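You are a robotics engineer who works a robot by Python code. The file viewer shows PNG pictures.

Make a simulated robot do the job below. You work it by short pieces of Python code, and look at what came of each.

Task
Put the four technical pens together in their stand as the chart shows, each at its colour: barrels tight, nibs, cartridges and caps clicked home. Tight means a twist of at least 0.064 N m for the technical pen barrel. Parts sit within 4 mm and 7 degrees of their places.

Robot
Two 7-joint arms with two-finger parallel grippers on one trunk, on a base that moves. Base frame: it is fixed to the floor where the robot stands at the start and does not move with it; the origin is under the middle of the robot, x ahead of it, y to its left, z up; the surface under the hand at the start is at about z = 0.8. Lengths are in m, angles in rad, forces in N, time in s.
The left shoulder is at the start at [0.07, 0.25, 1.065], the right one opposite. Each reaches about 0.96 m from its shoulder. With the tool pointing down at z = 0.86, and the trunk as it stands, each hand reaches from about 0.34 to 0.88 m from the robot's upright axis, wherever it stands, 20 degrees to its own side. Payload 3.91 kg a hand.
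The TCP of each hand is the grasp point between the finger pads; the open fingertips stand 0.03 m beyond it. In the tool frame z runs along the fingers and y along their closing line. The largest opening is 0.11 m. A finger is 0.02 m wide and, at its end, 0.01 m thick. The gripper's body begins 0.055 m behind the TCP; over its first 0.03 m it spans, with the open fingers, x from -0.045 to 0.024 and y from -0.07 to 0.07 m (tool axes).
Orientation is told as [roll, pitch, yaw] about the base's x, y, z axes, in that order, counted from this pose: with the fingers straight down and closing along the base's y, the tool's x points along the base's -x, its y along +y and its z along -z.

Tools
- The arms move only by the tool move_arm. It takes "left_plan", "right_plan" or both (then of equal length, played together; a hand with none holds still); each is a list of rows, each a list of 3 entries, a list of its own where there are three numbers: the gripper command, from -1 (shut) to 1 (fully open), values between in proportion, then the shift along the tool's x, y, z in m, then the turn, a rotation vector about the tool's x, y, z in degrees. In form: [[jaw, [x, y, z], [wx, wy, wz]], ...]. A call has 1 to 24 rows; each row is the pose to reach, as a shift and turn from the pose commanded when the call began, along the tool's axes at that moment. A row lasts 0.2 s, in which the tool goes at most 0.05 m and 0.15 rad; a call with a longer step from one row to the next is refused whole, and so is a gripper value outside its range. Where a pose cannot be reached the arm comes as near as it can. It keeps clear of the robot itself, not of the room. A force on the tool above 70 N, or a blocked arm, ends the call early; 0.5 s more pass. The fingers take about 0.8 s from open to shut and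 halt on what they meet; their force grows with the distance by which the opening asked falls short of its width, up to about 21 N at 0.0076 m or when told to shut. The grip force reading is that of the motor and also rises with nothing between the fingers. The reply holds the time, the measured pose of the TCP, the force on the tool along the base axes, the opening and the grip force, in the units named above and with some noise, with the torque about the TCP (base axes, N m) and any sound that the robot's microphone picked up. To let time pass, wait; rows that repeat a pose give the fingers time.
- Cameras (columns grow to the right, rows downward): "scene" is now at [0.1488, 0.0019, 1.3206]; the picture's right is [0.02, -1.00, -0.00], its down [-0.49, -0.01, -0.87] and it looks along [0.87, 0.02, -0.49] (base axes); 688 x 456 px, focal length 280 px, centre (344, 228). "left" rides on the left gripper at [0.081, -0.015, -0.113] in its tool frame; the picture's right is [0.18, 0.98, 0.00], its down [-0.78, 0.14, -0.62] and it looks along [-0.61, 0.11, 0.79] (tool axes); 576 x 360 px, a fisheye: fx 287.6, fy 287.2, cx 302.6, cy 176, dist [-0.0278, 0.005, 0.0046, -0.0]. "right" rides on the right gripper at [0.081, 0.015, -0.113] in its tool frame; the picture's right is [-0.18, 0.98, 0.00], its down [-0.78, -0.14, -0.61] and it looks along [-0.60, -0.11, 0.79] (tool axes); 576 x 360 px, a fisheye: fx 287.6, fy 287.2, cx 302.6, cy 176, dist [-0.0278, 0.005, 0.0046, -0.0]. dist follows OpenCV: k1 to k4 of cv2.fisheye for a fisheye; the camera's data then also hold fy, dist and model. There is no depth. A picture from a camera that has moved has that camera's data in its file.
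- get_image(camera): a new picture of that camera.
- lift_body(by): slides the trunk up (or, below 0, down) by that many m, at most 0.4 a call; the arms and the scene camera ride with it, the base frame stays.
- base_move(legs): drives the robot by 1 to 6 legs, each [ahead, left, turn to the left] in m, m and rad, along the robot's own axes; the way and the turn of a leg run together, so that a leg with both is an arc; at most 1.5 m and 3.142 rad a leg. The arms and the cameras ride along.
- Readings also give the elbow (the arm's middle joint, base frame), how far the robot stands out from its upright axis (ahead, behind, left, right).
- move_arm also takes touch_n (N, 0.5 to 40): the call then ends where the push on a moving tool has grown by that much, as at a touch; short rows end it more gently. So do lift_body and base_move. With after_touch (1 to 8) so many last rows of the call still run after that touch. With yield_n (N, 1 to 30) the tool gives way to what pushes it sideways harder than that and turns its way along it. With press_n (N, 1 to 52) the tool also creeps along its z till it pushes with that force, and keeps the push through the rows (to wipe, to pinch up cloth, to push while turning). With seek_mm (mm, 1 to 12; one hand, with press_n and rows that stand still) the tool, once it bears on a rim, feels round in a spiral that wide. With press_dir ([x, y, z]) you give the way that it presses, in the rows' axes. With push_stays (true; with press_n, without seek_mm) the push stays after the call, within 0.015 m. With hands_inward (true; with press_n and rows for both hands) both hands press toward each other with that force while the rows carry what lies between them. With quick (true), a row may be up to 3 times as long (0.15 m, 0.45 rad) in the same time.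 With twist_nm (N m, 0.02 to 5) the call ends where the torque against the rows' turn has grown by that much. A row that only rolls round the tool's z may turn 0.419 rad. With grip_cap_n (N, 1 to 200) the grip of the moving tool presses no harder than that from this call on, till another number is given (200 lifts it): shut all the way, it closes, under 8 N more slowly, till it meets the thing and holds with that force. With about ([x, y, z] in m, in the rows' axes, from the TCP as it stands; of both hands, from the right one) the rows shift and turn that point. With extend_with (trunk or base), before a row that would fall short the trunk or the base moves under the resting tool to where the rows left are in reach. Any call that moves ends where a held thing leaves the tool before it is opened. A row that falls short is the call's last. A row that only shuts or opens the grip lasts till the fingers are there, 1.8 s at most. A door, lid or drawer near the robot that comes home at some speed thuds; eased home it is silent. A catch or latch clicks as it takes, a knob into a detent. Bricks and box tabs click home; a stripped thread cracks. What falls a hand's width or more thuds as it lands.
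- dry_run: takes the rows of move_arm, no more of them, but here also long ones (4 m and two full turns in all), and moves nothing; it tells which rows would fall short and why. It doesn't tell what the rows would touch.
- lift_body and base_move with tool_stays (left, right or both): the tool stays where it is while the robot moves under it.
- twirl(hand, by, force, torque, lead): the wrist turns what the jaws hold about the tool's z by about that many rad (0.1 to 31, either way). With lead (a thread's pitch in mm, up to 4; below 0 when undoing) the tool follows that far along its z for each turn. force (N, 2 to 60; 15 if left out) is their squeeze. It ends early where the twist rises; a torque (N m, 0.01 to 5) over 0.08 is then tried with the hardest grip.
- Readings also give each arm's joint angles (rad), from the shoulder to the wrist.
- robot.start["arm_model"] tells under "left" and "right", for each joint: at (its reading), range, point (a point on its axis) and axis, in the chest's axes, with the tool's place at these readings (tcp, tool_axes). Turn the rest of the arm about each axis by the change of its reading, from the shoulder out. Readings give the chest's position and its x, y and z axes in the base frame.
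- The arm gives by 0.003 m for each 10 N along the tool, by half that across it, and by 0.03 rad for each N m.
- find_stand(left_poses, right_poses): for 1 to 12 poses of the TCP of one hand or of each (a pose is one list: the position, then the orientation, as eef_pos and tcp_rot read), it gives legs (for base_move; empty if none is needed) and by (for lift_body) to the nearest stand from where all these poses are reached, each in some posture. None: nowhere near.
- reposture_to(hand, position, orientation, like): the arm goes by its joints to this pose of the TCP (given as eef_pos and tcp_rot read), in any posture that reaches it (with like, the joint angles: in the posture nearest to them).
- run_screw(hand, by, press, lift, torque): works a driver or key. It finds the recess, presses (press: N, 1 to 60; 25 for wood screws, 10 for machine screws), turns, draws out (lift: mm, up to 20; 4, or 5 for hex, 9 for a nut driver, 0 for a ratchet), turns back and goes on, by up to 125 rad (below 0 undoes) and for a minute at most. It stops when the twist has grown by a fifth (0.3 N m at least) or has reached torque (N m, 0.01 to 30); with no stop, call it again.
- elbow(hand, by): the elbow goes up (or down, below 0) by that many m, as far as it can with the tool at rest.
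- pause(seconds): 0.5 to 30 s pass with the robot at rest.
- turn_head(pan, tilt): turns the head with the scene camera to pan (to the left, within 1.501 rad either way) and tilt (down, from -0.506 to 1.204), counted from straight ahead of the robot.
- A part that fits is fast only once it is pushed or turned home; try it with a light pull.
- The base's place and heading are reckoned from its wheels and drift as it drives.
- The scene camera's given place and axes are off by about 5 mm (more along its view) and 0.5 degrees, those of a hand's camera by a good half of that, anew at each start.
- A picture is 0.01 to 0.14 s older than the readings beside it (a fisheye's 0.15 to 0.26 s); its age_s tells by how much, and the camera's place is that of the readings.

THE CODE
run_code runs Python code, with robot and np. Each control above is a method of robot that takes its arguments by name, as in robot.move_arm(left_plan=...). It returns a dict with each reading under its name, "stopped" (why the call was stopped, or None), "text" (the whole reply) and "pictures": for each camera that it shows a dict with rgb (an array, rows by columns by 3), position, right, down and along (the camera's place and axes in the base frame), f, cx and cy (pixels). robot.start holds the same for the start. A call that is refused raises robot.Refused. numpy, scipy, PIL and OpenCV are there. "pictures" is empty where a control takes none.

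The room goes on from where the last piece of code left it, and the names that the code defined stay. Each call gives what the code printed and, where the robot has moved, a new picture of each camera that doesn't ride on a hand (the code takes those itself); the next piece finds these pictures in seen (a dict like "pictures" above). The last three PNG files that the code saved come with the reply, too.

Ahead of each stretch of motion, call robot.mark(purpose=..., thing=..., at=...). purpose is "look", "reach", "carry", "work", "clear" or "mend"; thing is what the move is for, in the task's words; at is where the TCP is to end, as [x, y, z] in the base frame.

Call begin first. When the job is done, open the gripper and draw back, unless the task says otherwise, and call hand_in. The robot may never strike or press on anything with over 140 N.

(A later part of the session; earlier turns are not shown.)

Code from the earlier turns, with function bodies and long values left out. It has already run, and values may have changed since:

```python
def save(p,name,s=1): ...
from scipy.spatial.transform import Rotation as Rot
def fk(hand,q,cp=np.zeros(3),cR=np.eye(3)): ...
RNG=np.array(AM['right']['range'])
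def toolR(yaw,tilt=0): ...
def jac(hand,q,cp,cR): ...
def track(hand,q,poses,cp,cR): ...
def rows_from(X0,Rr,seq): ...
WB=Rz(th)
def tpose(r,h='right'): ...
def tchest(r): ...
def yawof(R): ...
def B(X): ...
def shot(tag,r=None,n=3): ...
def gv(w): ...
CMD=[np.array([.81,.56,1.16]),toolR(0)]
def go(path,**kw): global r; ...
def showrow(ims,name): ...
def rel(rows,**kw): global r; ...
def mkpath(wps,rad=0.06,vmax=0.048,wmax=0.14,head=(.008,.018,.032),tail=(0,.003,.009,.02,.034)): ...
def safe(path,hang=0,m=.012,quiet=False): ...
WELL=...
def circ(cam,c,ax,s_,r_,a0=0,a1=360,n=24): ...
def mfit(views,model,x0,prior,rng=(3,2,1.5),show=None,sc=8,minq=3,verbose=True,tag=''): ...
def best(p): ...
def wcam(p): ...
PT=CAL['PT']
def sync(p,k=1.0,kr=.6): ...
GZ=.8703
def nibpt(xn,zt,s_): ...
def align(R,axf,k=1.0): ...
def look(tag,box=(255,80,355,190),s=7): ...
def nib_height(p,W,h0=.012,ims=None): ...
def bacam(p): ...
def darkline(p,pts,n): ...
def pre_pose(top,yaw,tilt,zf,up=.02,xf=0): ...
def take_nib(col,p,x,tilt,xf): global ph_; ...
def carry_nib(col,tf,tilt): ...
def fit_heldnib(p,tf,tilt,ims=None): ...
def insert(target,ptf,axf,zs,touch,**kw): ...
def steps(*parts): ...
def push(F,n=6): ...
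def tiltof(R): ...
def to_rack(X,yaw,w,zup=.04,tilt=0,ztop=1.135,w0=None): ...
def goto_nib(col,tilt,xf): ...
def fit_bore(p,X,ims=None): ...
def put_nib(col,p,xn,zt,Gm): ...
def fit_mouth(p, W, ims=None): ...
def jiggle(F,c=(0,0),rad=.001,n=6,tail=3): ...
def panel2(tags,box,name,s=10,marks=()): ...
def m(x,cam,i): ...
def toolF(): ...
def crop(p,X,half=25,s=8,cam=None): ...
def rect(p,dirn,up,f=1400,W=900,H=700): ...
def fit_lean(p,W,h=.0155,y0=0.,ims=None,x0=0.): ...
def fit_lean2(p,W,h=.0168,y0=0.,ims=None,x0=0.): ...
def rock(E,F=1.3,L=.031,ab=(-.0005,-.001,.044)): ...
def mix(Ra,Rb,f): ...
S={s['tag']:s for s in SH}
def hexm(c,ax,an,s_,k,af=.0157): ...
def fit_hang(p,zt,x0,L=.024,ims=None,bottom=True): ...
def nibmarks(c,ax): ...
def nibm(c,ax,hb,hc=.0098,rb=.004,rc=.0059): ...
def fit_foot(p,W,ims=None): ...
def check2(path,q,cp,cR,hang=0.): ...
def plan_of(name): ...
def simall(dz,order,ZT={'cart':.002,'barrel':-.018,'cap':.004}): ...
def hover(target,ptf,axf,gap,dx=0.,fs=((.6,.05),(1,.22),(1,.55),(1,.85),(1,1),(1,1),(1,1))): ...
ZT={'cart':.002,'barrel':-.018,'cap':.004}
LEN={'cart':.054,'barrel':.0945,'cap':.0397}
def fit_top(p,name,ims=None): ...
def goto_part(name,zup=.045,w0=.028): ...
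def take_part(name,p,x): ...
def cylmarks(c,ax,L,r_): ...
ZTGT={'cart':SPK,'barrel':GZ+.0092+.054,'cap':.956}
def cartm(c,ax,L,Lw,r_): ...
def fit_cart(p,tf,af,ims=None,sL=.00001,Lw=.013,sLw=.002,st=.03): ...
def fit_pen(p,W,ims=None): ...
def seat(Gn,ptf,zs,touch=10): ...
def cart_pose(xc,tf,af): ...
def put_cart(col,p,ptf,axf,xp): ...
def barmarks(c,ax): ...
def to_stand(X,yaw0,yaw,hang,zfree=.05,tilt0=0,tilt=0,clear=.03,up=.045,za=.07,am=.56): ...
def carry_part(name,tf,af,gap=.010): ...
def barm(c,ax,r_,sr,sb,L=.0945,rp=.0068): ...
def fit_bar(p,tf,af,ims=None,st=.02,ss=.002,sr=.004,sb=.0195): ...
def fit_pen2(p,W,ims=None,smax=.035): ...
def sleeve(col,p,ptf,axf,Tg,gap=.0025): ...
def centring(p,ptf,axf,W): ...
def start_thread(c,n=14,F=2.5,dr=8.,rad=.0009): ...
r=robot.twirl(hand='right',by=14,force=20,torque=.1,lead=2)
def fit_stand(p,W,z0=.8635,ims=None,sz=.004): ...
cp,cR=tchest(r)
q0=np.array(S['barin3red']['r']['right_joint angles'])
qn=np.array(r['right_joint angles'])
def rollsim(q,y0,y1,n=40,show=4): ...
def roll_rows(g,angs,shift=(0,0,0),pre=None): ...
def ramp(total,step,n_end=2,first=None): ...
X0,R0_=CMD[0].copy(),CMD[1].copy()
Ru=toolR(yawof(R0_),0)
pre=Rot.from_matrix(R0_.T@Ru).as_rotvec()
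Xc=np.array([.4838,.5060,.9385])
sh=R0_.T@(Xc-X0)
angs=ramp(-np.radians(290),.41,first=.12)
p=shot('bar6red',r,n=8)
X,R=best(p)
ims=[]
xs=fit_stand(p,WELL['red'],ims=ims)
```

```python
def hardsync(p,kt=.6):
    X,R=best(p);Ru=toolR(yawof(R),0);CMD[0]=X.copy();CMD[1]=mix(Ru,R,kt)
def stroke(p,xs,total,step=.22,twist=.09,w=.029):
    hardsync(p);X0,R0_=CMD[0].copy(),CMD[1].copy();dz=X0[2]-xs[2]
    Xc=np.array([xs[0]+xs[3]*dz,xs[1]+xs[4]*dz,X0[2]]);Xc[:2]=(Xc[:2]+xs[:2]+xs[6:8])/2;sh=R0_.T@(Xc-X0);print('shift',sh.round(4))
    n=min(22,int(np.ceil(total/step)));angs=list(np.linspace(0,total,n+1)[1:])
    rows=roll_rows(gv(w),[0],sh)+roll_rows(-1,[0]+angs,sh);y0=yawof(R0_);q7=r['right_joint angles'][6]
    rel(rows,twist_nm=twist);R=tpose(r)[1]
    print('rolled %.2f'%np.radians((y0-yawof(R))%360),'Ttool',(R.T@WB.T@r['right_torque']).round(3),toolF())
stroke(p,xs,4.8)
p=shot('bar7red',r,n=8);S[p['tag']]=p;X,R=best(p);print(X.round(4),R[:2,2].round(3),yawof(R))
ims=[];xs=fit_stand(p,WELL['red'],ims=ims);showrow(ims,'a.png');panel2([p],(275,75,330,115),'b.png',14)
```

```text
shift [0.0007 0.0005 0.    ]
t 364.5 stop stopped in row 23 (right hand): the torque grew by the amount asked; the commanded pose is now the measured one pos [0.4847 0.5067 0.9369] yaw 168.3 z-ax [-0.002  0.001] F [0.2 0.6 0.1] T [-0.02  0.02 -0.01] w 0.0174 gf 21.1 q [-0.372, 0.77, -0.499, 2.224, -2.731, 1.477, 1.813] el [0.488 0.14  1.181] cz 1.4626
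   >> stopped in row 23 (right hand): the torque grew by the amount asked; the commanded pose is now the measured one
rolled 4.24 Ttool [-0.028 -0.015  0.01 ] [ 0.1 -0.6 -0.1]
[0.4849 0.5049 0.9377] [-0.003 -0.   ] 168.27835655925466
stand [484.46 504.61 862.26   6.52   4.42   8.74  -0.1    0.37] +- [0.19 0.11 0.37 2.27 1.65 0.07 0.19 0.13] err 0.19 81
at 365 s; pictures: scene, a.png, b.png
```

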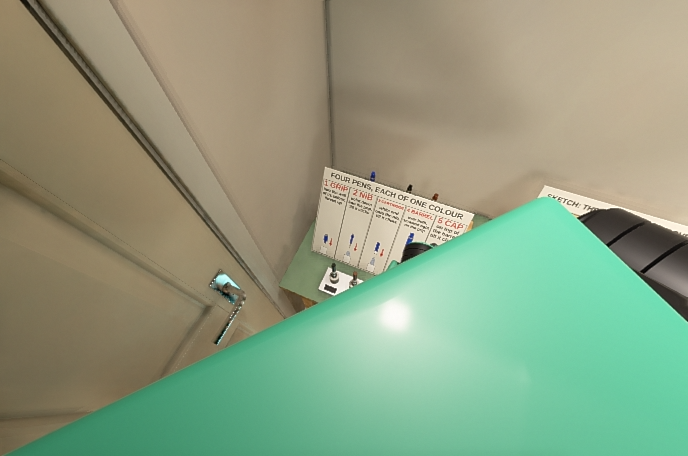

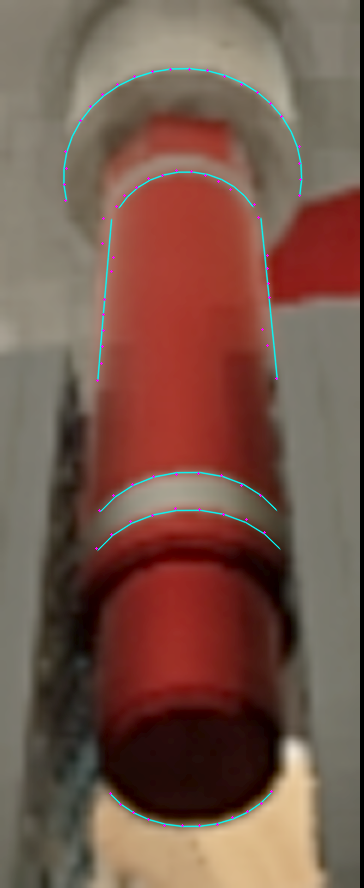

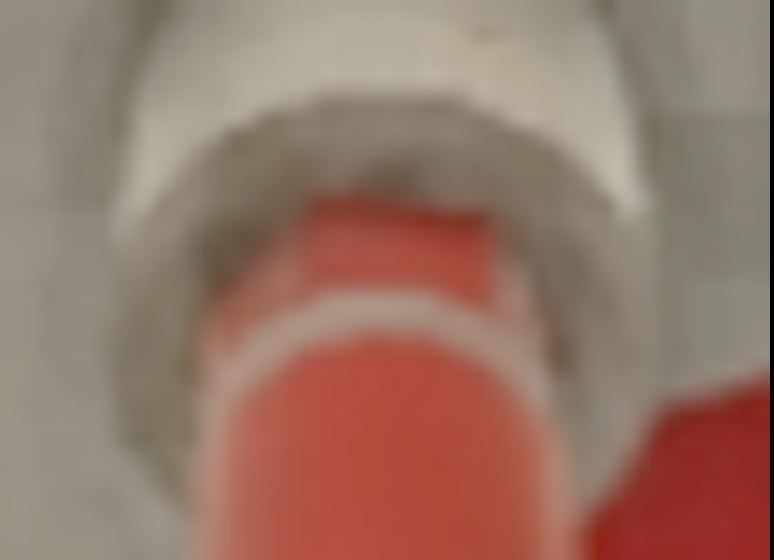

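```python
def confirm(twist=.1):
    y0=yawof(tpose(r)[1]);rel(roll_rows(-1,[.04,.08,.12,.16,.2,.24,.28,.32]),twist_nm=twist);R=tpose(r)[1]
    print('rolled %.3f'%np.radians((y0-yawof(R)+180)%360-180),'Ttool',(R.T@WB.T@r['right_torque']).round(3),toolF())
confirm()
p=shot('bar8red',r,n=8);S[p['tag']]=p;X,R=best(p);print(X.round(4),R[:2,2].round(3),yawof(R))
xs=fit_stand(p,WELL['red'])
```

```text
t 366.1 stop stopped in row 6 (right hand): the torque grew by the amount asked; the commanded pose is now the measured one pos [0.4844 0.5064 0.9371] yaw 160.0 z-ax [-0.004  0.003] F [ 1.  -0.5  0.3] T [ 0.02 -0.07  0.08] w 0.0174 gf 20.9 q [-0.401, 0.735, -0.454, 2.224, -2.745, 1.489, 1.913] el [0.474 0.138 1.177] cz 1.4617
   >> stopped in row 6 (right hand): the torque grew by the amount asked; the commanded pose is now the measured one
rolled 0.144 Ttool [ 0.042  0.059 -0.08 ] [ 1.1  0.1 -0.3]
[0.4848 0.5053 0.9373] [-0.005  0.002] 160.0085953065152
stand [485.27 505.03 859.46 -28.11  16.27   9.05  -0.87   0.77] +- [0.18 0.12 0.38 2.23 1.82 0.07 0.19 0.14] err 0.23 84
at 366 s; pictures: scene
```

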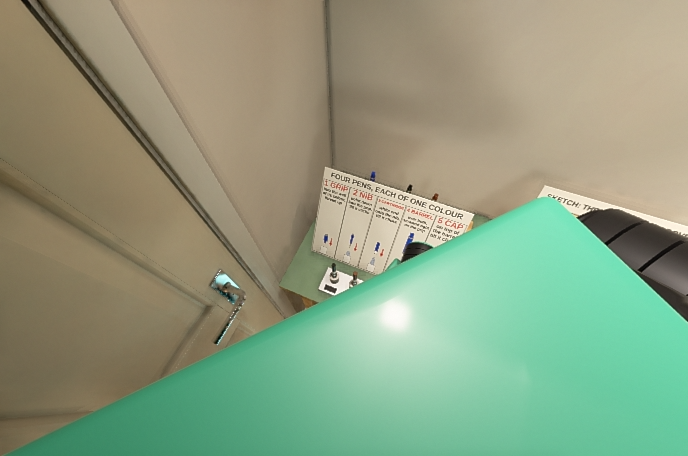

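```python
hardsync(p);cp,cR=tchest(r);qn=np.array(r['right_joint angles']);keep=[CMD[0].copy(),CMD[1].copy()]
def raise_elbow(q,dz):
    q=q.copy();_,_,X,R=fk('right',q,cp,cR);z0=fk('right',q,cp,cR)[0][3][2]
    for it in range(400):
        J,t,TR,pts=jac('right',q,cp,cR)
        if abs(pts[3][2]-z0)>=abs(dz): break
        n=np.linalg.svd(J)[2][-1];s=np.sign(fk('right',q+1e-3*n,cp,cR)[0][3][2]-pts[3][2])*np.sign(dz)
        q=track('right',np.clip(q+.02*s*n,RNG[:,0],RNG[:,1]),[(X,R)],cp,cR)[0][0]
    return q
for dz in (0,.06,.10,.13):
    q=raise_elbow(qn,dz) if dz else qn
    _,_,X,R=fk('right',q,cp,cR);q1=track('right',q,[(X,toolR(y,0)) for y in np.linspace(-200,-70,30)],cp,cR)[-1][0]
    CMD[1]=toolR(-70,0);name='brown barrel';Xp=np.r_[PT[name][:2],.944]
    path=to_rack(Xp,0,.031,zup=.07,w0=.031);res,Q,err,el=check2(path,q1,cp,cR)
    c=path[-1];res2,Q2,err2,el2=check2(np.array([c,c-[0,0,.03,0,0,0],c-[0,0,.06,0,0,0]]),Q[-1],cp,cR)
    print(dz,q.round(2),q1.round(2),len(path),res,'%.4f'%err,Q[:,3].max().round(2),Q[-1].round(2),el.round(3),'|',res2['arm'],res2['wrist'])
CMD[0],CMD[1]=keep
```

```text
0 [-0.4   0.74 -0.45  2.22 -2.74  1.49  1.91] [ 0.06  1.04 -1.06  2.22 -2.63  1.3   0.05] 21 {'body': (0.023, 'w'), 'cam': (0.049, 'c'), 'wrist': (0.018, 'w'), 'tip': (0.035, 'c'), 'arm': (0.056, 'w')} 0.0002 2.41 [ 0.42  1.13 -0.86  1.38 -1.93  1.13 -2.14] [0.669 0.213 1.299] | (0.057, 'w') (0.017, 'w')
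0.06 [-0.04  1.02 -0.95  2.22 -2.64  1.32  2.27] [ 0.38  1.09 -1.45  2.22 -2.61  1.21  0.22] 21 {'body': (0.023, 'w'), 'cam': (0.049, 'c'), 'wrist': (0.018, 'w'), 'tip': (0.035, 'c'), 'arm': (0.052, 'w')} 0.0002 2.41 [ 0.69  1.19 -1.27  1.38 -1.8   1.   -2.1 ] [0.692 0.224 1.337] | (0.052, 'w') (0.018, 'w')
0.1 [ 0.37  1.1  -1.44  2.22 -2.61  1.21  2.48] [ 0.77  1.08 -1.9   2.22 -2.6   1.11  0.4 ] 21 {'body': (0.023, 'w'), 'cam': (0.049, 'c'), 'wrist': (0.019, 'w'), 'tip': (0.035, 'c'), 'arm': (0.048, 'w')} 0.0002 2.41 [ 1.06  1.19 -1.79  1.38 -1.65  0.86 -2.07] [0.713 0.247 1.378] | (0.048, 'w') (0.018, 'w')
0.13 [ 0.73  1.08 -1.85  2.22 -2.61  1.12  2.65] [ 1.19  0.92 -2.42  2.22 -2.63  0.96  0.69] 21 {'body': (0.023, 'w'), 'cam': (0.049, 'c'), 'wrist': (0.018, 'w'), 'tip': (0.035, 'c'), 'arm': (0.043, 'w')} 0.0001 2.41 [ 1.5   1.07 -2.49  1.38 -1.35  0.62 -2.1 ] [0.738 0.304 1.434] | (0.043, 'w') (0.018, 'w')
at 366 s; pictures: none, as the robot has not moved
```

```python
def simbar(q,order,Y0=100,Y1=-180,Yb=135):
    keep=[CMD[0].copy(),CMD[1].copy()]
    def run(path,hang,tag):
        nonlocal q
        res,Q,err,el=check2(path,q,cp,cR,hang);q=Q[-1];CMD[0]=path[-1][:3].copy();CMD[1]=toolR(*path[-1][3:5])
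        print('%-14s'%tag,len(path),{k:v for k,v in res.items() if v[0]<.04},'err %.4f'%err,'q4 %.2f'%Q[:,3].max(),q.round(2),el.round(2),'dq %.2f'%(3*np.abs(np.diff(Q,axis=0))[3:].max()))
    def down(dz_,y):
        c=np.r_[CMD[0],y,tiltof(CMD[1]),-1];return np.array([c,c-[0,0,dz_/2,0,0,0],c-[0,0,dz_,0,0,0]])
    def rl(a,b): return np.array([[*CMD[0],y,0,-1] for y in np.linspace(a,b,16)])
    try:
        run(rl(-200,-75),0,'back')
        for name in order:
            col,k=name.split();yaw,tilt=plan_of(name);zt=ZT[k];hang=zt+LEN[k]
            Xp=pre_pose(PT[name],yaw,tilt,zt,up=.042-zt,xf=-.002 if tilt<-4 else 0)
            run(to_rack(Xp,yaw,.031,zup=.07,tilt=tilt,w0=.031),0,name);run(down(.042-zt,yaw),0,'  grasp')
            Ya=Y0 if k=='barrel' else -60.5
            run(to_stand(np.r_[WELL[col][:2],ZTGT[k]+.01+hang],yaw,Ya,hang,zfree=.1 if k=='barrel' else .06,clear=.025,tilt0=tilt,tilt=tilt,up=.025,za=.05,am=.57),hang,'  carry')
            run(down(.08 if k=='barrel' else .026,Ya),0,'  in')
            if k=='barrel':
                run(rl(Y0,Y1),0,'  cw');run(rl(Y1,Yb),0,'  ccw');run(rl(Yb,Y1),0,'  cw');run(rl(Y1,Yb),0,'  ccw');run(rl(Yb,-70),0,'  cw')
    finally: CMD[0],CMD[1]=keep
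simbar(qn,['brown barrel','black barrel','blue barrel','red cap','black cap','blue cap','brown cap'],Y0=70)
```

```text
back           16 {} err 0.0001 q4 2.21 [ 0.04  1.03 -1.04  2.21 -2.63  1.3   0.13] [0.61 0.18 1.24] dq 0.13
brown barrel   21 {'body': (0.023, 'w'), 'wrist': (0.018, 'w'), 'tip': (0.035, 'c')} err 0.0002 q4 2.41 [ 0.41  1.12 -0.85  1.38 -1.93  1.13 -2.14] [0.67 0.21 1.3 ] dq 0.24
  grasp        3 {'body': (0.023, 'w'), 'wrist': (0.017, 'w')} err 0.0002 q4 1.38 [ 0.4   1.02 -0.87  1.22 -1.97  1.06 -2.21] [0.66 0.24 1.26] dq 0.09
  carry        21 {'body': (0.023, 'w'), 'wrist': (0.017, 'w'), 'tip': (0.031, 'c')} err 0.0001 q4 2.26 [ 0.5   0.82 -1.18  2.21 -2.38  1.6  -2.3 ] [0.65 0.31 1.21] dq 0.12
  in           3 {} err 0.0000 q4 2.21 [ 0.42  0.78 -1.24  2.04 -2.49  1.44 -2.35] [0.63 0.3  1.19] dq 0.09
  cw           16 {} err 0.0002 q4 2.04 [-0.11  0.4  -0.51  2.04 -2.85  1.73  1.46] [0.44 0.27 1.09] dq 0.29
  ccw          16 {} err 0.0002 q4 2.04 [ 1.21  0.69 -2.21  2.04 -2.31  1.01 -2.99] [0.72 0.44 1.34] dq 0.61
  cw           16 {} err 0.0002 q4 2.04 [ 0.17  0.68 -0.92  2.04 -2.6   1.57  1.82] [0.57 0.28 1.15] dq 0.33
  ccw          16 {} err 0.0002 q4 2.04 [ 1.21  0.69 -2.21  2.04 -2.31  1.01 -2.99] [0.72 0.44 1.34] dq 0.33
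  cw           16 {} err 0.0001 q4 2.04 [ 0.54  0.8  -1.38  2.04 -2.45  1.38  0.17] [0.65 0.32 1.21] dq 0.21
black barrel   21 {'body': (0.019, 'w'), 'wrist': (0.02, 'w'), 'tip': (0.036, 'c')} err 0.0002 q4 2.22 [ 0.79  1.02 -1.29  1.29 -1.89  1.08 -2.01] [0.7  0.29 1.31] dq 0.24
  grasp        3 {'body': (0.019, 'w'), 'wrist': (0.02, 'w')} err 0.0001 q4 1.29 [ 0.74  0.92 -1.3   1.13 -1.89  0.99 -2.06] [0.69 0.31 1.28] dq 0.09
  carry        21 {'body': (0.019, 'w'), 'wrist': (0.02, 'w'), 'tip': (0.031, 'c')} err 0.0002 q4 2.13 [ 0.87  0.73 -1.53  2.08 -2.26  1.44 -2.14] [0.69 0.4  1.26] dq 0.12
  in           3 {} err 0.0000 q4 2.08 [ 0.78  0.68 -1.58  1.92 -2.37  1.31 -2.18] [0.68 0.4  1.23] dq 0.09
  cw           16 {} err 0.0002 q4 1.90 [ 0.05  0.31 -0.6   1.9  -2.85  1.76  1.5 ] [0.46 0.34 1.08] dq 0.29
  ccw          16 {} err 0.0002 q4 1.90 [ 1.3   0.52 -2.24  1.9  -2.15  0.94 -3.  ] [0.71 0.52 1.36] dq 0.61
  cw           16 {} err 0.0002 q4 1.90 [ 0.35  0.57 -1.03  1.9  -2.55  1.58  1.87] [0.58 0.35 1.14] dq 0.33
  ccw          16 {} err 0.0002 q4 1.90 [ 1.31  0.51 -2.25  1.9  -2.15  0.94 -3.  ] [0.71 0.52 1.36] dq 0.33
  cw           16 {} err 0.0001 q4 1.90 [ 0.71  0.67 -1.48  1.9  -2.36  1.37  0.2 ] [0.66 0.39 1.22] dq 0.21
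blue barrel    21 {'body': (0.015, 'w'), 'wrist': (0.021, 'w'), 'tip': (0.036, 'c')} err 0.0002 q4 2.06 [ 0.98  0.72 -1.42  1.02 -1.91  1.11 -1.95] [0.71 0.41 1.29] dq 0.23
  grasp        3 {'body': (0.015, 'w'), 'wrist': (0.021, 'w')} err 0.0002 q4 1.02 [ 0.92  0.62 -1.42  0.82 -1.89  1.01 -2.04] [0.69 0.44 1.26] dq 0.12
  carry        21 {'body': (0.015, 'w'), 'wrist': (0.021, 'w'), 'tip': (0.03, 'c')} err 0.0002 q4 2.40 [ 0.83  1.04 -1.71  2.35 -2.48  1.29 -2.06] [0.7  0.28 1.31] dq 0.17
  in           3 {} err 0.0000 q4 2.35 [ 0.73  0.97 -1.75  2.16 -2.59  1.16 -2.06] [0.69 0.29 1.28] dq 0.10
  cw           16 {} err 0.0002 q4 2.14 [-0.08  0.74 -0.73  2.14 -2.67  1.54  1.73] [0.53 0.21 1.16] dq 0.26
  ccw          16 {} err 0.0002 q4 2.14 [ 1.13  0.84 -2.21  2.14 -2.46  1.03 -3.  ] [0.73 0.38 1.33] dq 0.64
  cw           16 {} err 0.0002 q4 2.14 [ 0.07  0.84 -0.92  2.14 -2.61  1.47  1.86] [0.58 0.22 1.18] dq 0.33
  ccw          16 {} err 0.0002 q4 2.14 [ 1.13  0.84 -2.21  2.14 -2.46  1.03 -3.  ] [0.73 0.38 1.33] dq 0.33
  cw           16 {} err 0.0001 q4 2.14 [ 0.44  0.95 -1.38  2.14 -2.52  1.32  0.18] [0.65 0.26 1.24] dq 0.22
red cap        21 {'body': (0.038, 'w'), 'cam': (0.024, 'l'), 'tip': (0.032, 'c')} err 0.0002 q4 2.31 [ 0.84  0.53 -1.19  0.87 -2.04  1.16 -0.88] [0.67 0.46 1.23] dq 0.16
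  grasp        3 {'body': (0.038, 'w'), 'cam': (0.024, 'l'), 'arm': (0.018, 'c')} err 0.0001 q4 0.87 [ 0.83  0.46 -1.19  0.71 -2.03  1.09 -0.96] [0.65 0.48 1.22] dq 0.09
  carry        21 {'body': (0.038, 'w'), 'cam': (0.024, 'l'), 'tip': (0.032, 'c'), 'arm': (0.023, 'c')} err 0.0002 q4 2.42 [ 0.42  1.17 -1.37  2.39 -2.51  1.32  0.05] [0.67 0.2  1.31] dq 0.17
  in           3 {} err 0.0001 q4 2.39 [ 0.4   1.14 -1.39  2.33 -2.55  1.28  0.04] [0.66 0.2  1.29] dq 0.03
black cap      20 {'tip': (0.033, 'c')} err 0.0001 q4 2.48 [ 0.68  0.86 -1.19  1.25 -2.01  1.1  -0.82] [0.68 0.32 1.25] dq 0.15
  grasp        3 {'arm': (0.026, 'c')} err 0.0001 q4 1.25 [ 0.66  0.8  -1.2   1.13 -2.01  1.04 -0.86] [0.68 0.34 1.24] dq 0.06
  carry        19 {'tip': (0.031, 'c'), 'arm': (0.03, 'c')} err 0.0002 q4 2.08 [ 0.7   0.7  -1.34  2.05 -2.31  1.55  0.03] [0.67 0.38 1.22] dq 0.12
  in           3 {} err 0.0000 q4 2.05 [ 0.67  0.69 -1.36  2.   -2.34  1.5   0.01] [0.66 0.38 1.21] dq 0.03
blue cap       20 {'tip': (0.033, 'c')} err 0.0002 q4 2.15 [ 0.59  1.05 -1.21  1.39 -1.96  0.99 -0.83] [0.68 0.25 1.29] dq 0.11
  grasp        3 {'arm': (0.029, 'c')} err 0.0001 q4 1.39 [ 0.56  0.99 -1.22  1.28 -1.97  0.94 -0.87] [0.68 0.27 1.27] dq 0.06
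  carry        19 {'tip': (0.031, 'c'), 'arm': (0.033, 'c')} err 0.0002 q4 2.34 [ 0.52  1.   -1.34  2.31 -2.43  1.44  0.05] [0.67 0.26 1.26] dq 0.13
  in           3 {} err 0.0001 q4 2.31 [ 0.49  0.98 -1.36  2.25 -2.47  1.39  0.03] [0.66 0.26 1.25] dq 0.03
brown cap      20 {'body': (0.038, 'c'), 'tip': (0.033, 'c')} err 0.0001 q4 2.40 [ 0.49  1.3  -1.33  1.49 -1.84  0.75 -0.93] [0.67 0.18 1.35] dq 0.14
  grasp        3 {'arm': (0.039, 'c')} err 0.0000 q4 1.49 [ 0.46  1.22 -1.34  1.38 -1.83  0.71 -0.96] [0.67 0.19 1.32] dq 0.06
  carry        21 {'tip': (0.031, 'c')} err 0.0001 q4 2.23 [ 0.61  0.84 -1.33  2.19 -2.36  1.51  0.04] [0.67 0.32 1.24] dq 0.12
  in           3 {} err 0.0001 q4 2.19 [ 0.58  0.83 -1.35  2.14 -2.4   1.46  0.02] [0.66 0.32 1.23] dq 0.03
at 366 s; pictures: none, as the robot has not moved
```

```python
simbar(raise_elbow(qn,.11),['brown barrel','black barrel','blue barrel','red cap','black cap','blue cap','brown cap'],Y0=70,Y1=-190,Yb=120)
```

```text
back           16 {} err 0.0000 q4 2.21 [ 0.9   1.05 -2.05  2.21 -2.6   1.07  0.55] [0.71 0.28 1.32] dq 0.13
brown barrel   21 {'body': (0.023, 'w'), 'wrist': (0.019, 'w'), 'tip': (0.035, 'c')} err 0.0002 q4 2.41 [ 1.18  1.18 -1.97  1.38 -1.59  0.8  -2.07] [0.72 0.26 1.39] dq 0.28
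  grasp        3 {'body': (0.023, 'w'), 'wrist': (0.018, 'w')} err 0.0002 q4 1.38 [ 1.07  1.07 -1.98  1.22 -1.52  0.7  -2.13] [0.72 0.29 1.36] dq 0.08
  carry        21 {'body': (0.023, 'w'), 'wrist': (0.018, 'w'), 'tip': (0.031, 'c')} err 0.0002 q4 2.26 [ 1.23  0.8  -2.03  2.21 -2.22  1.19 -1.94] [0.73 0.4  1.36] dq 0.12
  in           3 {} err 0.0000 q4 2.21 [ 1.1   0.74 -2.07  2.04 -2.33  1.08 -1.94] [0.72 0.42 1.32] dq 0.09
  cw           16 {} err 0.0002 q4 2.04 [ 0.25  0.72 -1.02  2.04 -2.56  1.53  2.06] [0.59 0.28 1.16] dq 0.27
  ccw          16 {} err 0.0002 q4 2.04 [ 1.27  0.65 -2.29  2.04 -2.31  0.96 -2.68] [0.73 0.46 1.35] dq 0.32
  cw           16 {} err 0.0002 q4 2.04 [ 0.25  0.72 -1.02  2.04 -2.56  1.53  2.06] [0.59 0.28 1.16] dq 0.32
  ccw          16 {} err 0.0002 q4 2.04 [ 1.27  0.65 -2.28  2.04 -2.31  0.96 -2.68] [0.73 0.46 1.35] dq 0.32
  cw           16 {} err 0.0001 q4 2.04 [ 0.65  0.81 -1.51  2.04 -2.42  1.33  0.23] [0.67 0.33 1.23] dq 0.20
black barrel   21 {'body': (0.019, 'w'), 'wrist': (0.02, 'w'), 'tip': (0.036, 'c')} err 0.0002 q4 2.22 [ 0.88  1.03 -1.43  1.29 -1.84  1.03 -1.99] [0.71 0.29 1.32] dq 0.24
  grasp        3 {'body': (0.019, 'w'), 'wrist': (0.02, 'w')} err 0.0002 q4 1.29 [ 0.82  0.93 -1.44  1.13 -1.83  0.94 -2.05] [0.7  0.32 1.29] dq 0.09
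  carry        21 {'body': (0.019, 'w'), 'wrist': (0.02, 'w'), 'tip': (0.031, 'c')} err 0.0002 q4 2.13 [ 0.96  0.73 -1.63  2.08 -2.24  1.39 -2.1 ] [0.7  0.41 1.28] dq 0.12
  in           3 {} err 0.0000 q4 2.08 [ 0.86  0.68 -1.69  1.92 -2.34  1.26 -2.13] [0.69 0.41 1.25] dq 0.09
  cw           16 {} err 0.0002 q4 1.90 [ 0.05  0.32 -0.6   1.9  -2.84  1.76  1.68] [0.46 0.34 1.08] dq 0.27
  ccw          16 {} err 0.0002 q4 1.90 [ 1.03  0.64 -1.88  1.9  -2.24  1.17 -2.93] [0.7  0.44 1.29] dq 0.32
  cw           16 {} err 0.0002 q4 1.90 [ 0.06  0.33 -0.62  1.9  -2.83  1.75  1.7 ] [0.46 0.34 1.08] dq 0.32
  ccw          16 {} err 0.0002 q4 1.90 [ 1.04  0.64 -1.89  1.9  -2.24  1.16 -2.92] [0.7  0.45 1.29] dq 0.32
  cw           16 {} err 0.0002 q4 1.90 [ 0.45  0.62 -1.16  1.9  -2.48  1.52  0.03] [0.61 0.36 1.16] dq 0.20
blue barrel    21 {'body': (0.015, 'w'), 'wrist': (0.022, 'w'), 'tip': (0.036, 'c')} err 0.0002 q4 2.06 [ 0.84  0.69 -1.12  1.02 -2.09  1.22 -2.01] [0.69 0.41 1.26] dq 0.23
  grasp        3 {'body': (0.015, 'w'), 'wrist': (0.021, 'w')} err 0.0002 q4 1.02 [ 0.81  0.59 -1.13  0.82 -2.09  1.11 -2.09] [0.67 0.44 1.23] dq 0.12
  carry        21 {'body': (0.015, 'w'), 'wrist': (0.021, 'w'), 'tip': (0.03, 'c')} err 0.0002 q4 2.40 [ 0.56  1.04 -1.41  2.35 -2.49  1.38 -2.18] [0.68 0.25 1.28] dq 0.17
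  in           3 {} err 0.0000 q4 2.35 [ 0.48  0.97 -1.46  2.16 -2.61  1.24 -2.2 ] [0.66 0.26 1.25] dq 0.10
  cw           16 {} err 0.0002 q4 2.14 [-0.29  0.46 -0.4   2.14 -2.85  1.68  1.57] [0.42 0.21 1.11] dq 0.30
  ccw          16 {} err 0.0002 q4 2.14 [ 0.74  0.95 -1.73  2.14 -2.48  1.21 -2.98] [0.69 0.3  1.28] dq 0.33
  cw           16 {} err 0.0002 q4 2.14 [-0.28  0.48 -0.41  2.14 -2.84  1.67  1.6 ] [0.43 0.21 1.11] dq 0.33
  ccw          16 {} err 0.0002 q4 2.14 [ 0.75  0.95 -1.75  2.14 -2.48  1.2  -2.98] [0.69 0.3  1.28] dq 0.33
  cw           16 {} err 0.0001 q4 2.14 [ 0.12  0.86 -0.99  2.14 -2.59  1.44 -0.02] [0.6  0.22 1.19] dq 0.20
red cap        21 {'body': (0.038, 'w'), 'cam': (0.024, 'l'), 'tip': (0.032, 'c'), 'arm': (0.028, 'c')} err 0.0002 q4 2.30 [ 0.74  0.48 -0.9   0.87 -2.25  1.26 -0.95] [0.64 0.46 1.2 ] dq 0.16
  grasp        3 {'body': (0.038, 'w'), 'cam': (0.024, 'l'), 'arm': (0.005, 'c')} err 0.0001 q4 0.87 [ 0.74  0.41 -0.9   0.71 -2.26  1.17 -1.02] [0.63 0.48 1.2 ] dq 0.09
  carry        21 {'body': (0.038, 'w'), 'cam': (0.024, 'l'), 'tip': (0.032, 'c'), 'arm': (0.01, 'c')} err 0.0002 q4 2.43 [ 0.04  1.1  -0.93  2.39 -2.54  1.43 -0.11] [0.62 0.17 1.27] dq 0.17
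  in           3 {} err 0.0001 q4 2.39 [ 0.02  1.07 -0.95  2.33 -2.58  1.39 -0.12] [0.61 0.17 1.26] dq 0.03
black cap      20 {'tip': (0.033, 'c'), 'arm': (0.029, 'c')} err 0.0001 q4 2.48 [ 0.49  0.78 -0.81  1.25 -2.2   1.25 -0.91] [0.65 0.32 1.21] dq 0.15
  grasp        3 {'arm': (0.005, 'c')} err 0.0001 q4 1.25 [ 0.48  0.72 -0.83  1.13 -2.21  1.18 -0.96] [0.64 0.33 1.19] dq 0.06
  carry        19 {'tip': (0.031, 'c'), 'arm': (0.01, 'c')} err 0.0001 q4 2.08 [ 0.44  0.61 -1.03  2.05 -2.44  1.71 -0.14] [0.61 0.36 1.16] dq 0.12
  in           3 {} err 0.0000 q4 2.05 [ 0.42  0.61 -1.05  2.   -2.47  1.65 -0.16] [0.61 0.35 1.16] dq 0.03
blue cap       20 {'tip': (0.033, 'c'), 'arm': (0.033, 'c')} err 0.0002 q4 2.15 [ 0.32  0.96 -0.76  1.39 -2.13  1.16 -0.93] [0.64 0.24 1.24] dq 0.10
  grasp        3 {'arm': (0.009, 'c')} err 0.0001 q4 1.39 [ 0.32  0.89 -0.78  1.28 -2.15  1.1  -0.97] [0.64 0.25 1.22] dq 0.06
  carry        19 {'tip': (0.031, 'c'), 'arm': (0.014, 'c')} err 0.0002 q4 2.34 [ 0.18  0.91 -0.95  2.31 -2.5   1.58 -0.13] [0.61 0.22 1.21] dq 0.13
  in           3 {} err 0.0001 q4 2.31 [ 0.16  0.9  -0.97  2.25 -2.54  1.53 -0.15] [0.61 0.22 1.21] dq 0.03
brown cap      20 {'body': (0.038, 'c'), 'tip': (0.033, 'c')} err 0.0001 q4 2.40 [ 0.1   1.23 -0.81  1.49 -1.94  0.89 -0.99] [0.64 0.16 1.32] dq 0.13
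  grasp        3 {'arm': (0.033, 'c')} err 0.0001 q4 1.49 [ 0.11  1.15 -0.82  1.38 -1.96  0.86 -1.03] [0.64 0.17 1.29] dq 0.06
  carry        21 {'tip': (0.031, 'c'), 'arm': (0.036, 'c')} err 0.0001 q4 2.23 [ 0.31  0.75 -0.98  2.19 -2.47  1.68 -0.14] [0.61 0.29 1.18] dq 0.13
  in           3 {} err 0.0001 q4 2.19 [ 0.29  0.74 -1.    2.14 -2.51  1.62 -0.16] [0.6  0.29 1.17] dq 0.03
at 366 s; pictures: none, as the robot has not moved
```

```python
hardsync(p);X0,R0_=CMD[0].copy(),CMD[1].copy();y0=yawof(R0_);y0=y0-360 if y0>0 else y0;print(y0)
robot.mark(purpose="clear",thing="red barrel",at=B(X0+[0,0,.07]))
tot=-np.radians(-72-y0);n=int(np.ceil(abs(tot)/.40))+1
angs=[0]+list(tot*np.cumsum([.5]+[1]*(n-2)+[.6])/(n-.9))
rel(roll_rows(gv(.031),angs));CMD[1]=R0_@Rot.from_rotvec([0,0,angs[-1]]).as_matrix()
p,x=goto_part('brown barrel',zup=.07,w0=.031)
```

```text
-199.9913987039839
t 368.3 stop None pos [0.4848 0.5056 0.9372] yaw -71.7 z-ax [-0.003  0.   ] F [-0.2 -0.1 -0.5] T [-0.02  0.03 -0.01] w 0.0315 gf 0.0 q [0.044, 1.038, -1.047, 2.222, -2.634, 1.299, 0.079] el [0.611 0.177 1.245] cz 1.4616
21 rows {'body': (0.023, 'wall'), 'cam': (0.049, 'chart'), 'wrist': (0.018, 'wall'), 'tip': (0.035, 'chart'), 'arm': (0.056, 'wall')} err 0.0002 qend [ 0.41  1.13 -0.85  1.38 -1.93  1.13 -2.14] el [0.669 0.213 1.297] dq/row 0.24
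t 373.4 stop None pos [0.8633 0.4831 0.9445] yaw -0.1 z-ax [-0.002  0.001] F [-0.3  0.1 -0.6] T [-0.   -0.04 -0.02] w 0.0315 gf 0.0 q [0.394, 1.133, -0.831, 1.401, -1.937, 1.136, -2.133] el [0.668 0.211 1.297] cz 1.4615
[0.864  0.4838 0.945 ] [-0.0009  0.0024] [0.8643 0.4817 0.944 ]
brown barrel [863.29 484.06   6.9    8.14  -9.56] +- [ 0.08  0.06  0.04 13.39  9.08] err 0.28 43
at 373 s; pictures: scene, right.png, a.png
```

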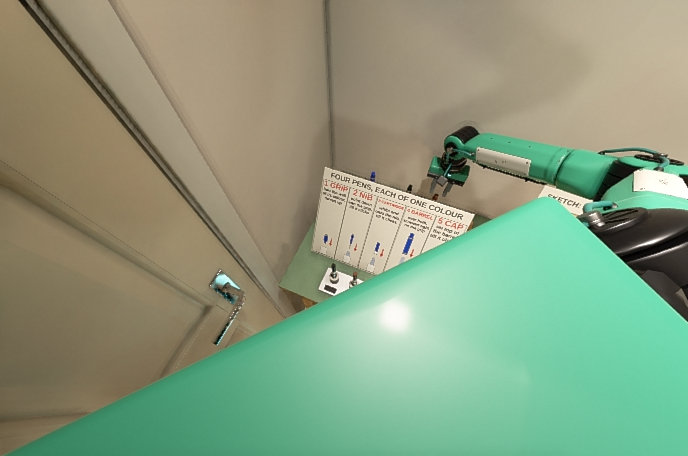

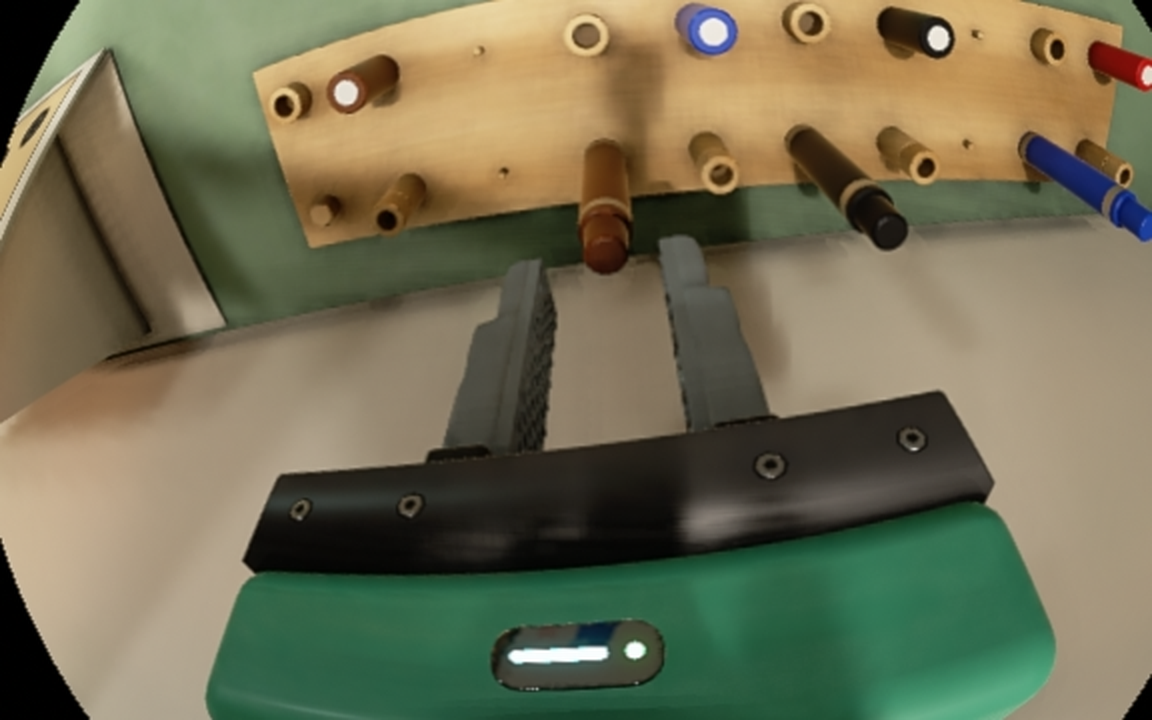

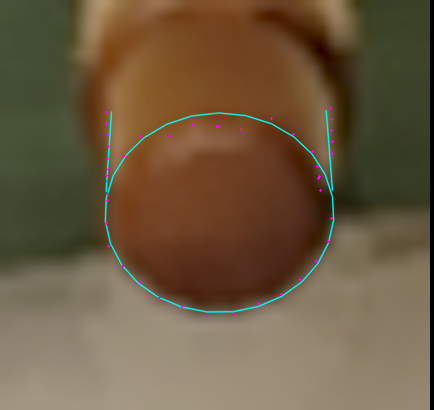

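```python
x[0]+=.0003
ph,tf,af=take_part('brown barrel',p,x)
assert .016<r['right_gripper_width']<.0185
def to_stand2(X,yaw0,yaw,hang,zfree=.05,tilt0=0,tilt=0,clear=.025,up=.025,za=.05,am=.57,fy=(0,.33,.75,1)):
    c=[*CMD[0],yaw0,tilt0,-1];ztop=1.065+hang+clear+.015;ac=.815 if c[0]<.84 else .835
    lm=max(c[1]*.5+X[1]*.5,min(c[1],X[1])+.02);Y=[yaw0+(yaw-yaw0)*f for f in fy]
    wps=[c,[c[0],c[1],c[2]+zfree,yaw0,tilt0,-1],[ac,c[1]*.85+lm*.15,ztop-.035,Y[0],tilt0*.5+tilt*.5,-1],[.70,lm,ztop+.01,Y[1],tilt,-1],[am,X[1]*.85+lm*.15,max(ztop-.07-(.07-za),X[2]+za),Y[2],tilt,-1],[X[0],X[1],X[2]+up,Y[3],tilt,-1],[*X,yaw,tilt,-1]]
    return mkpath(wps,rad=[.02,.1,.1,.1,.04],head=(.008,.02,.035),wmax=.145)
cp,cR=tchest(r);qn=np.array(r['right_joint angles']);bot=np.array([tf[0],0,tf[2]+.0945])
for Ya in (90,100,110,120):
    Xt=np.r_[WELL['brown'][:2],ZTGT['barrel']+.010]-toolR(Ya,0)@bot
    path=to_stand2(Xt,0,Ya,bot[2],zfree=.06,fy=(.12,.43,.77,.99))
    res,Q,err,el=check2(path,qn,cp,cR,bot[2]);print(Ya,len(path),res,'%.4f'%err,Q[-1].round(2),el.round(2),np.abs(np.diff(path[:,3])).max().round(1))
```

```text
t 375.1 stop None pos [0.8634 0.4833 0.8835] yaw -0.1 z-ax [-0.004 -0.001] F [-1.3 -0.2  0.3] T [-0.03 -0.01 -0.01] w 0.0174 gf 21.1 q [0.389, 1.028, -0.862, 1.244, -1.969, 1.059, -2.196] el [0.662 0.232 1.262] cz 1.4615
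top in fingers [-0.      0.0005 -0.0179] axis [-0.002 -0.001  1.   ] w 0.0174
90 21 {'body': (0.023, 'w'), 'cam': (0.048, 'c'), 'wrist': (0.018, 'w'), 'tip': (0.031, 'c'), 'arm': (0.058, 'w')} 0.0002 [ 0.51  0.83 -1.2   2.21 -2.38  1.59 -2.64] [0.66 0.31 1.22] 8.1
100 22 {'body': (0.023, 'w'), 'cam': (0.048, 'c'), 'wrist': (0.018, 'w'), 'tip': (0.031, 'c'), 'arm': (0.058, 'w')} 0.0001 [ 0.52  0.83 -1.21  2.21 -2.37  1.58 -2.8 ] [0.66 0.31 1.22] 8.1
110 23 {'body': (0.023, 'w'), 'cam': (0.048, 'c'), 'wrist': (0.018, 'w'), 'tip': (0.032, 'c'), 'arm': (0.058, 'w')} 0.0001 [ 0.54  0.83 -1.22  2.21 -2.37  1.58 -2.97] [0.66 0.31 1.22] 8.1
120 24 {'body': (0.023, 'w'), 'cam': (0.048, 'c'), 'wrist': (0.018, 'w'), 'tip': (0.033, 'c'), 'arm': (0.058, 'w')} 0.0001 [ 0.83  0.87 -1.57  2.21 -2.29  1.42 -3.  ] [0.7  0.34 1.28] 8.1
at 375 s; pictures: scene
```

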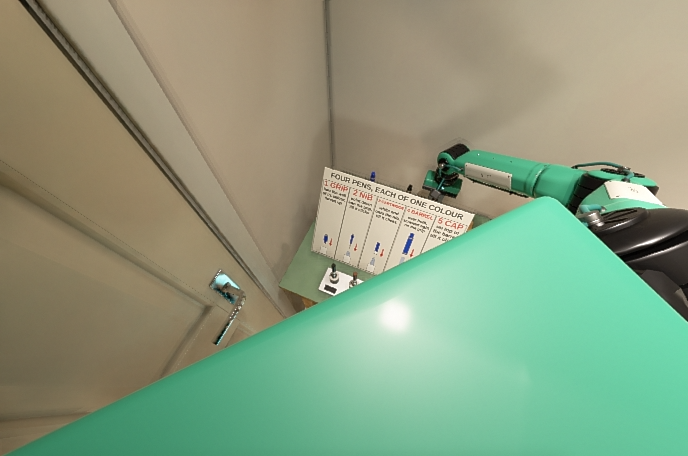

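```python
def carry_bar(name,tf,af,Ya=100,gap=.010):
    col,k=name.split();yaw,tilt=plan_of(name);bot=np.array([tf[0],0,tf[2]])+LEN[k]*np.array([af[0],0,af[2]]);hang=bot[2]
    Xt=np.r_[WELL[col][:2],ZTGT[k]+gap]-toolR(Ya,tilt)@bot
    path=safe(to_stand2(Xt,yaw,Ya,hang,zfree=.06,tilt0=tilt,tilt=tilt,fy=(.12,.43,.77,.99)),hang)
    d=robot.dry_run(right_plan=rows_from(CMD[0],CMD[1],[(x[5],x[:3],toolR(x[3],x[4])) for x in path]));print('dry:',d['text'][:400])
    assert 'short' not in d['text'] or 'no row' in d['text'].lower() or 'none' in d['text'].lower()
    robot.mark(purpose="carry",thing=name,at=B([*WELL[col][:2],GZ-.006+hang]))
    go(path)
    p=shot('over_'+name,r,n=6);S[p['tag']]=p;X,R=best(p);print(X.round(4),R[:2,2].round(4),Xt.round(4));return p
p=carry_bar('brown barrel',tf,af)
ims=[];xb=fit_bar(p,tf,af,ims,sr=.005,sb=.0198,ss=.0005);xp=fit_pen2(p,WELL['brown'],ims);showrow(ims,'a.png');save(p,'right.png',2)
X,R=best(p);ptf=np.array([xb[0]+.0945*xb[2],xb[1]+.0945*xb[3],tf[2]+.0945]);print(ptf.round(4),(X+R@ptf).round(4))
```

```text
22 rows {'body': (0.023, 'wall'), 'cam': (0.048, 'chart'), 'wrist': (0.018, 'wall'), 'tip': (0.031, 'chart'), 'arm': (0.058, 'wall')} err 0.0001 qend [ 0.52  0.83 -1.21  2.21 -2.37  1.58 -2.8 ] el [0.657 0.308 1.22 ] dq/row 0.12
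dry: every row is in reach
t 380.3 stop None pos [0.4869 0.6349 1.018 ] yaw 99.9 z-ax [ 0.    -0.002] F [-0.4  0.   0.4] T [0.   0.01 0.01] w 0.0174 gf 21.2 q [0.529, 0.838, -1.227, 2.225, -2.377, 1.58, -2.787] el [0.659 0.308 1.222] cz 1.4602
[0.4871 0.6343 1.0192] [-0.0012 -0.0016] [0.4877 0.6372 1.0201]
barrel [-0.77 -0.3  -0.14  6.09  8.82  5.18 19.89] +- [0.07 0.07 1.53 1.15 0.05 0.27 0.14] err 0.19 80
pen [486.71 637.41   4.46   3.08   5.44] +- [0.11 0.08 3.62 4.82 0.06] err 0.11 53
[-0.0008  0.0003  0.0766] [0.4866 0.6349 0.9427]
at 380 s; pictures: scene, a.png, right.png
```

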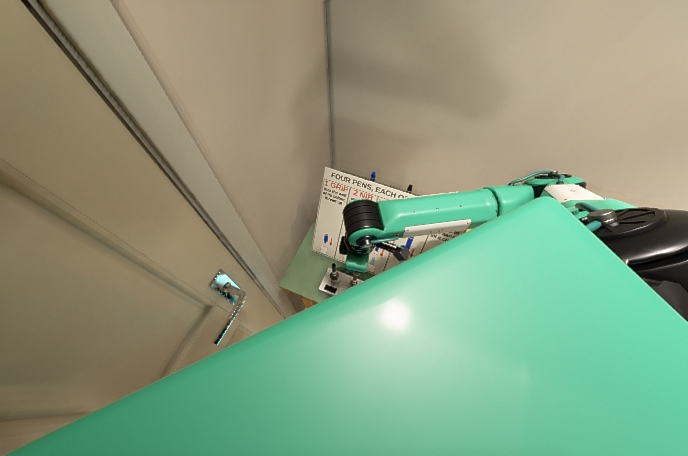

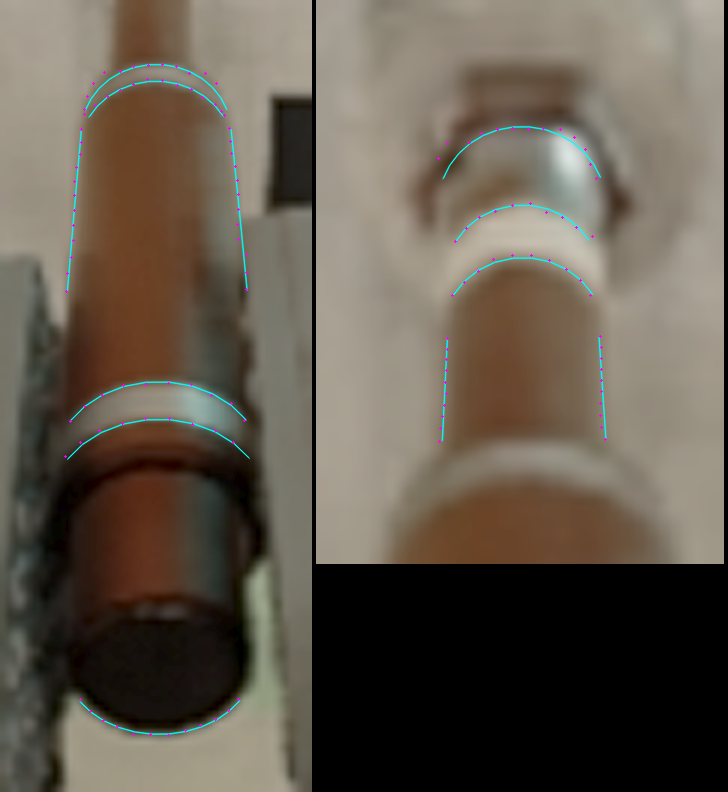

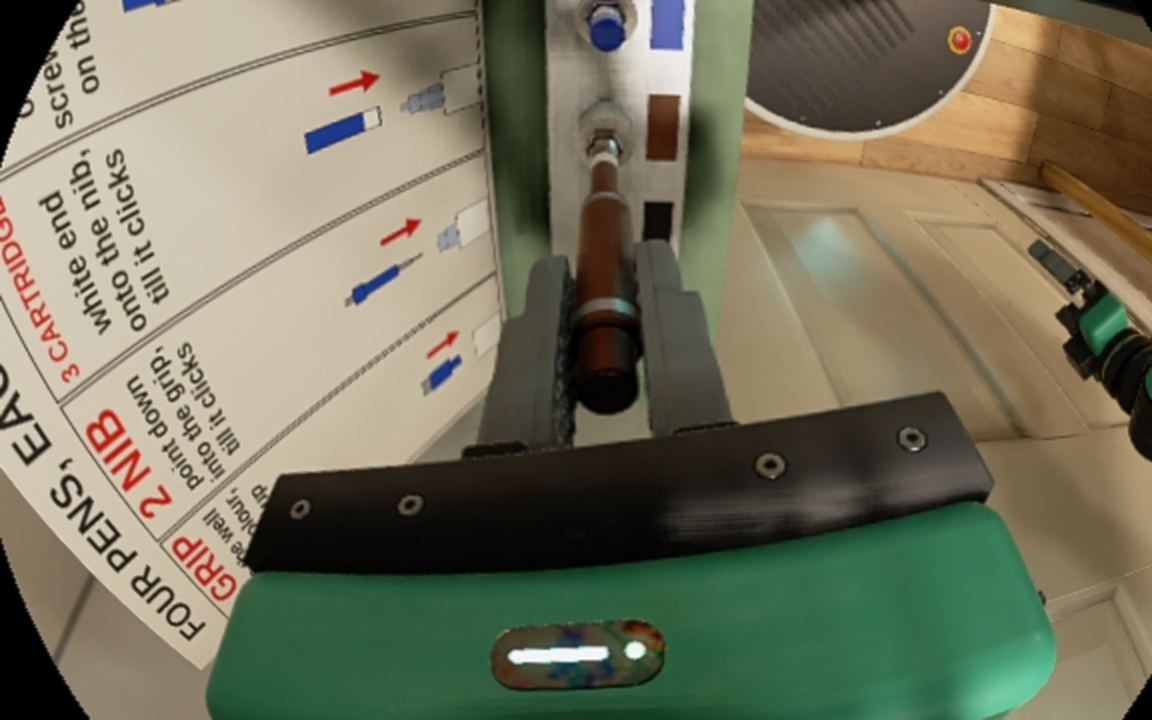

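```python
def sleeve2(col,p,ptf,axf,Tg):
    sync(p,kr=.7);X0,R0_=CMD[0].copy(),CMD[1].copy();R1=align(R0_,axf);z0=(X0+R0_@ptf)[2];zc=ZTGT['barrel']
    robot.mark(purpose="carry",thing=col+" barrel over its cartridge onto the grip's thread",at=B([*WELL[col][:2],GZ-.006+ptf[2]]))
    zs=[z0-.0015,(z0-.0015+zc+.003)/2,zc+.003,zc+.0005,zc-.002,zc-.006,zc-.02,zc-.035,zc-.05,GZ+.006,GZ+.0025,GZ+.0005,GZ-.0015,GZ-.0035,GZ-.0055,GZ-.0075,GZ-.0095,GZ-.0115]
    seq=[(-1,np.r_[Tg[:2],z]-R1@ptf,R1) for z in zs]
    rel(rows_from(X0,R0_,seq),touch_n=3);CMD[0]=seq[-1][1];CMD[1]=R1
    p1=shot('barin'+col,r,n=8);S[p1['tag']]=p1;X,R=best(p1);print('bottom',(X+R@ptf).round(4),(R@axf).round(3),toolF());return p1
ptf=np.array([-.0008,.0001,tf[2]+.0945]);axf=np.array([0,.003,1])
p=sleeve2('brown',p,ptf,axf,np.array([.4869,.6375]))
Gf=centring(p,ptf,axf,WELL['brown'])
```

```text
t 384.9 stop stopped in row 14 (right hand): the force on the tool changed by as much as was asked; the commanded pose now lies on the row's line, as far along as the tool got pos [0.4869 0.6387 0.946 ] yaw 100.2 z-ax [0.007 0.   ] F [-0.3  0.4  0.5] T [0.01 0.03 0.  ] w 0.0174 gf 21.2 q [0.517, 0.803, -1.344, 2.063, -2.468, 1.419, -2.808] el [0.651 0.313 1.21 ] cz 1.4602
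   >> stopped in row 14 (right hand): the force on the tool changed by as much as was asked; the commanded pose now lies on the row's line, as far along as the tool got
bottom [0.4871 0.6388 0.8702] [ 0.003  0.001 -1.   ] [-0.4  0.3 -0.5]
foot [486.53 637.98] +- [0.12 0.08] err 0.17 16
foot [0.4865 0.638  0.8703] bottom-thread x,y,z [-0.0007 -0.0007 -0.0001]
at 385 s; pictures: scene, a.png
```

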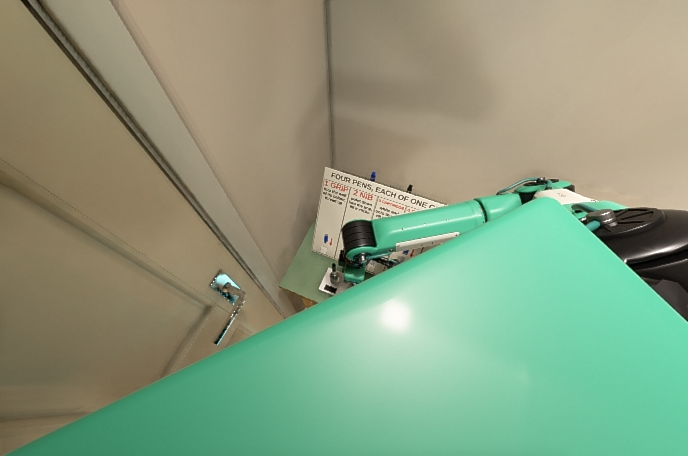

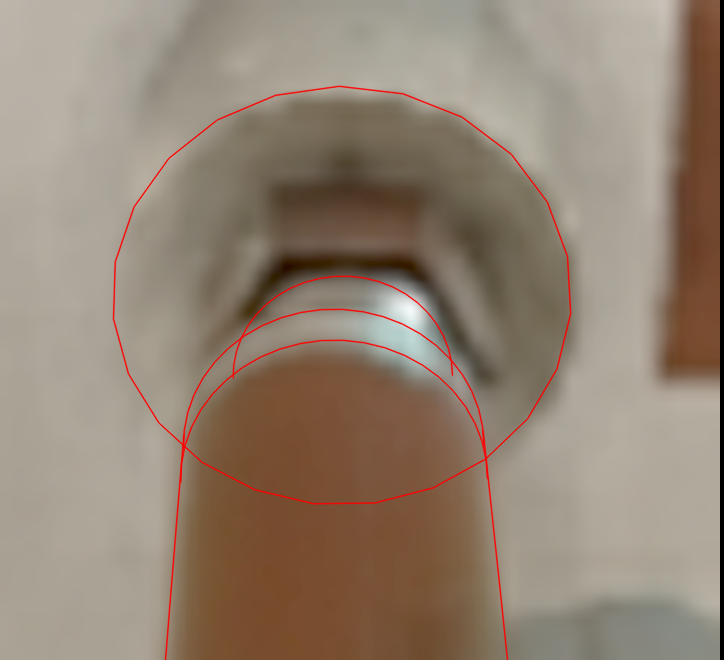

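```python
sync(p,kr=.3)
robot.mark(purpose="work",thing="brown barrel, screwed tight on its grip",at=B([*WELL['brown'][:2],.938]))
start_thread((.0005,.0007),n=12)
p=shot('barin2brown',r,n=8);S[p['tag']]=p;X,R=best(p);print(toolF(),'bottom',(X+R@ptf).round(4),yawof(R))
ims=[];xs=fit_stand(p,WELL['brown'],z0=.865,ims=ims);showrow(ims,'a.png')
```

```text
t 387.5 stop None pos [0.4862 0.637  0.9409] yaw 20.1 z-ax [-0.002  0.002] F [-0.4  0.7  2.7] T [ 0.08  0.06 -0.02] w 0.0174 gf 20.4 q [0.264, 0.733, -1.044, 2.051, -2.56, 1.517, -1.581] el [0.598 0.283 1.167] cz 1.4603
[ 0.   0.9 -0.6] bottom [0.4869 0.6386 0.8635] 20.028216979581327
stand [485.72 638.59 865.2   -2.55 -12.53   8.45  -0.34   0.22] +- [0.2  0.08 0.37 2.21 1.3  0.07 0.2  0.14] err 0.24 90
at 388 s; pictures: scene, a.png
```

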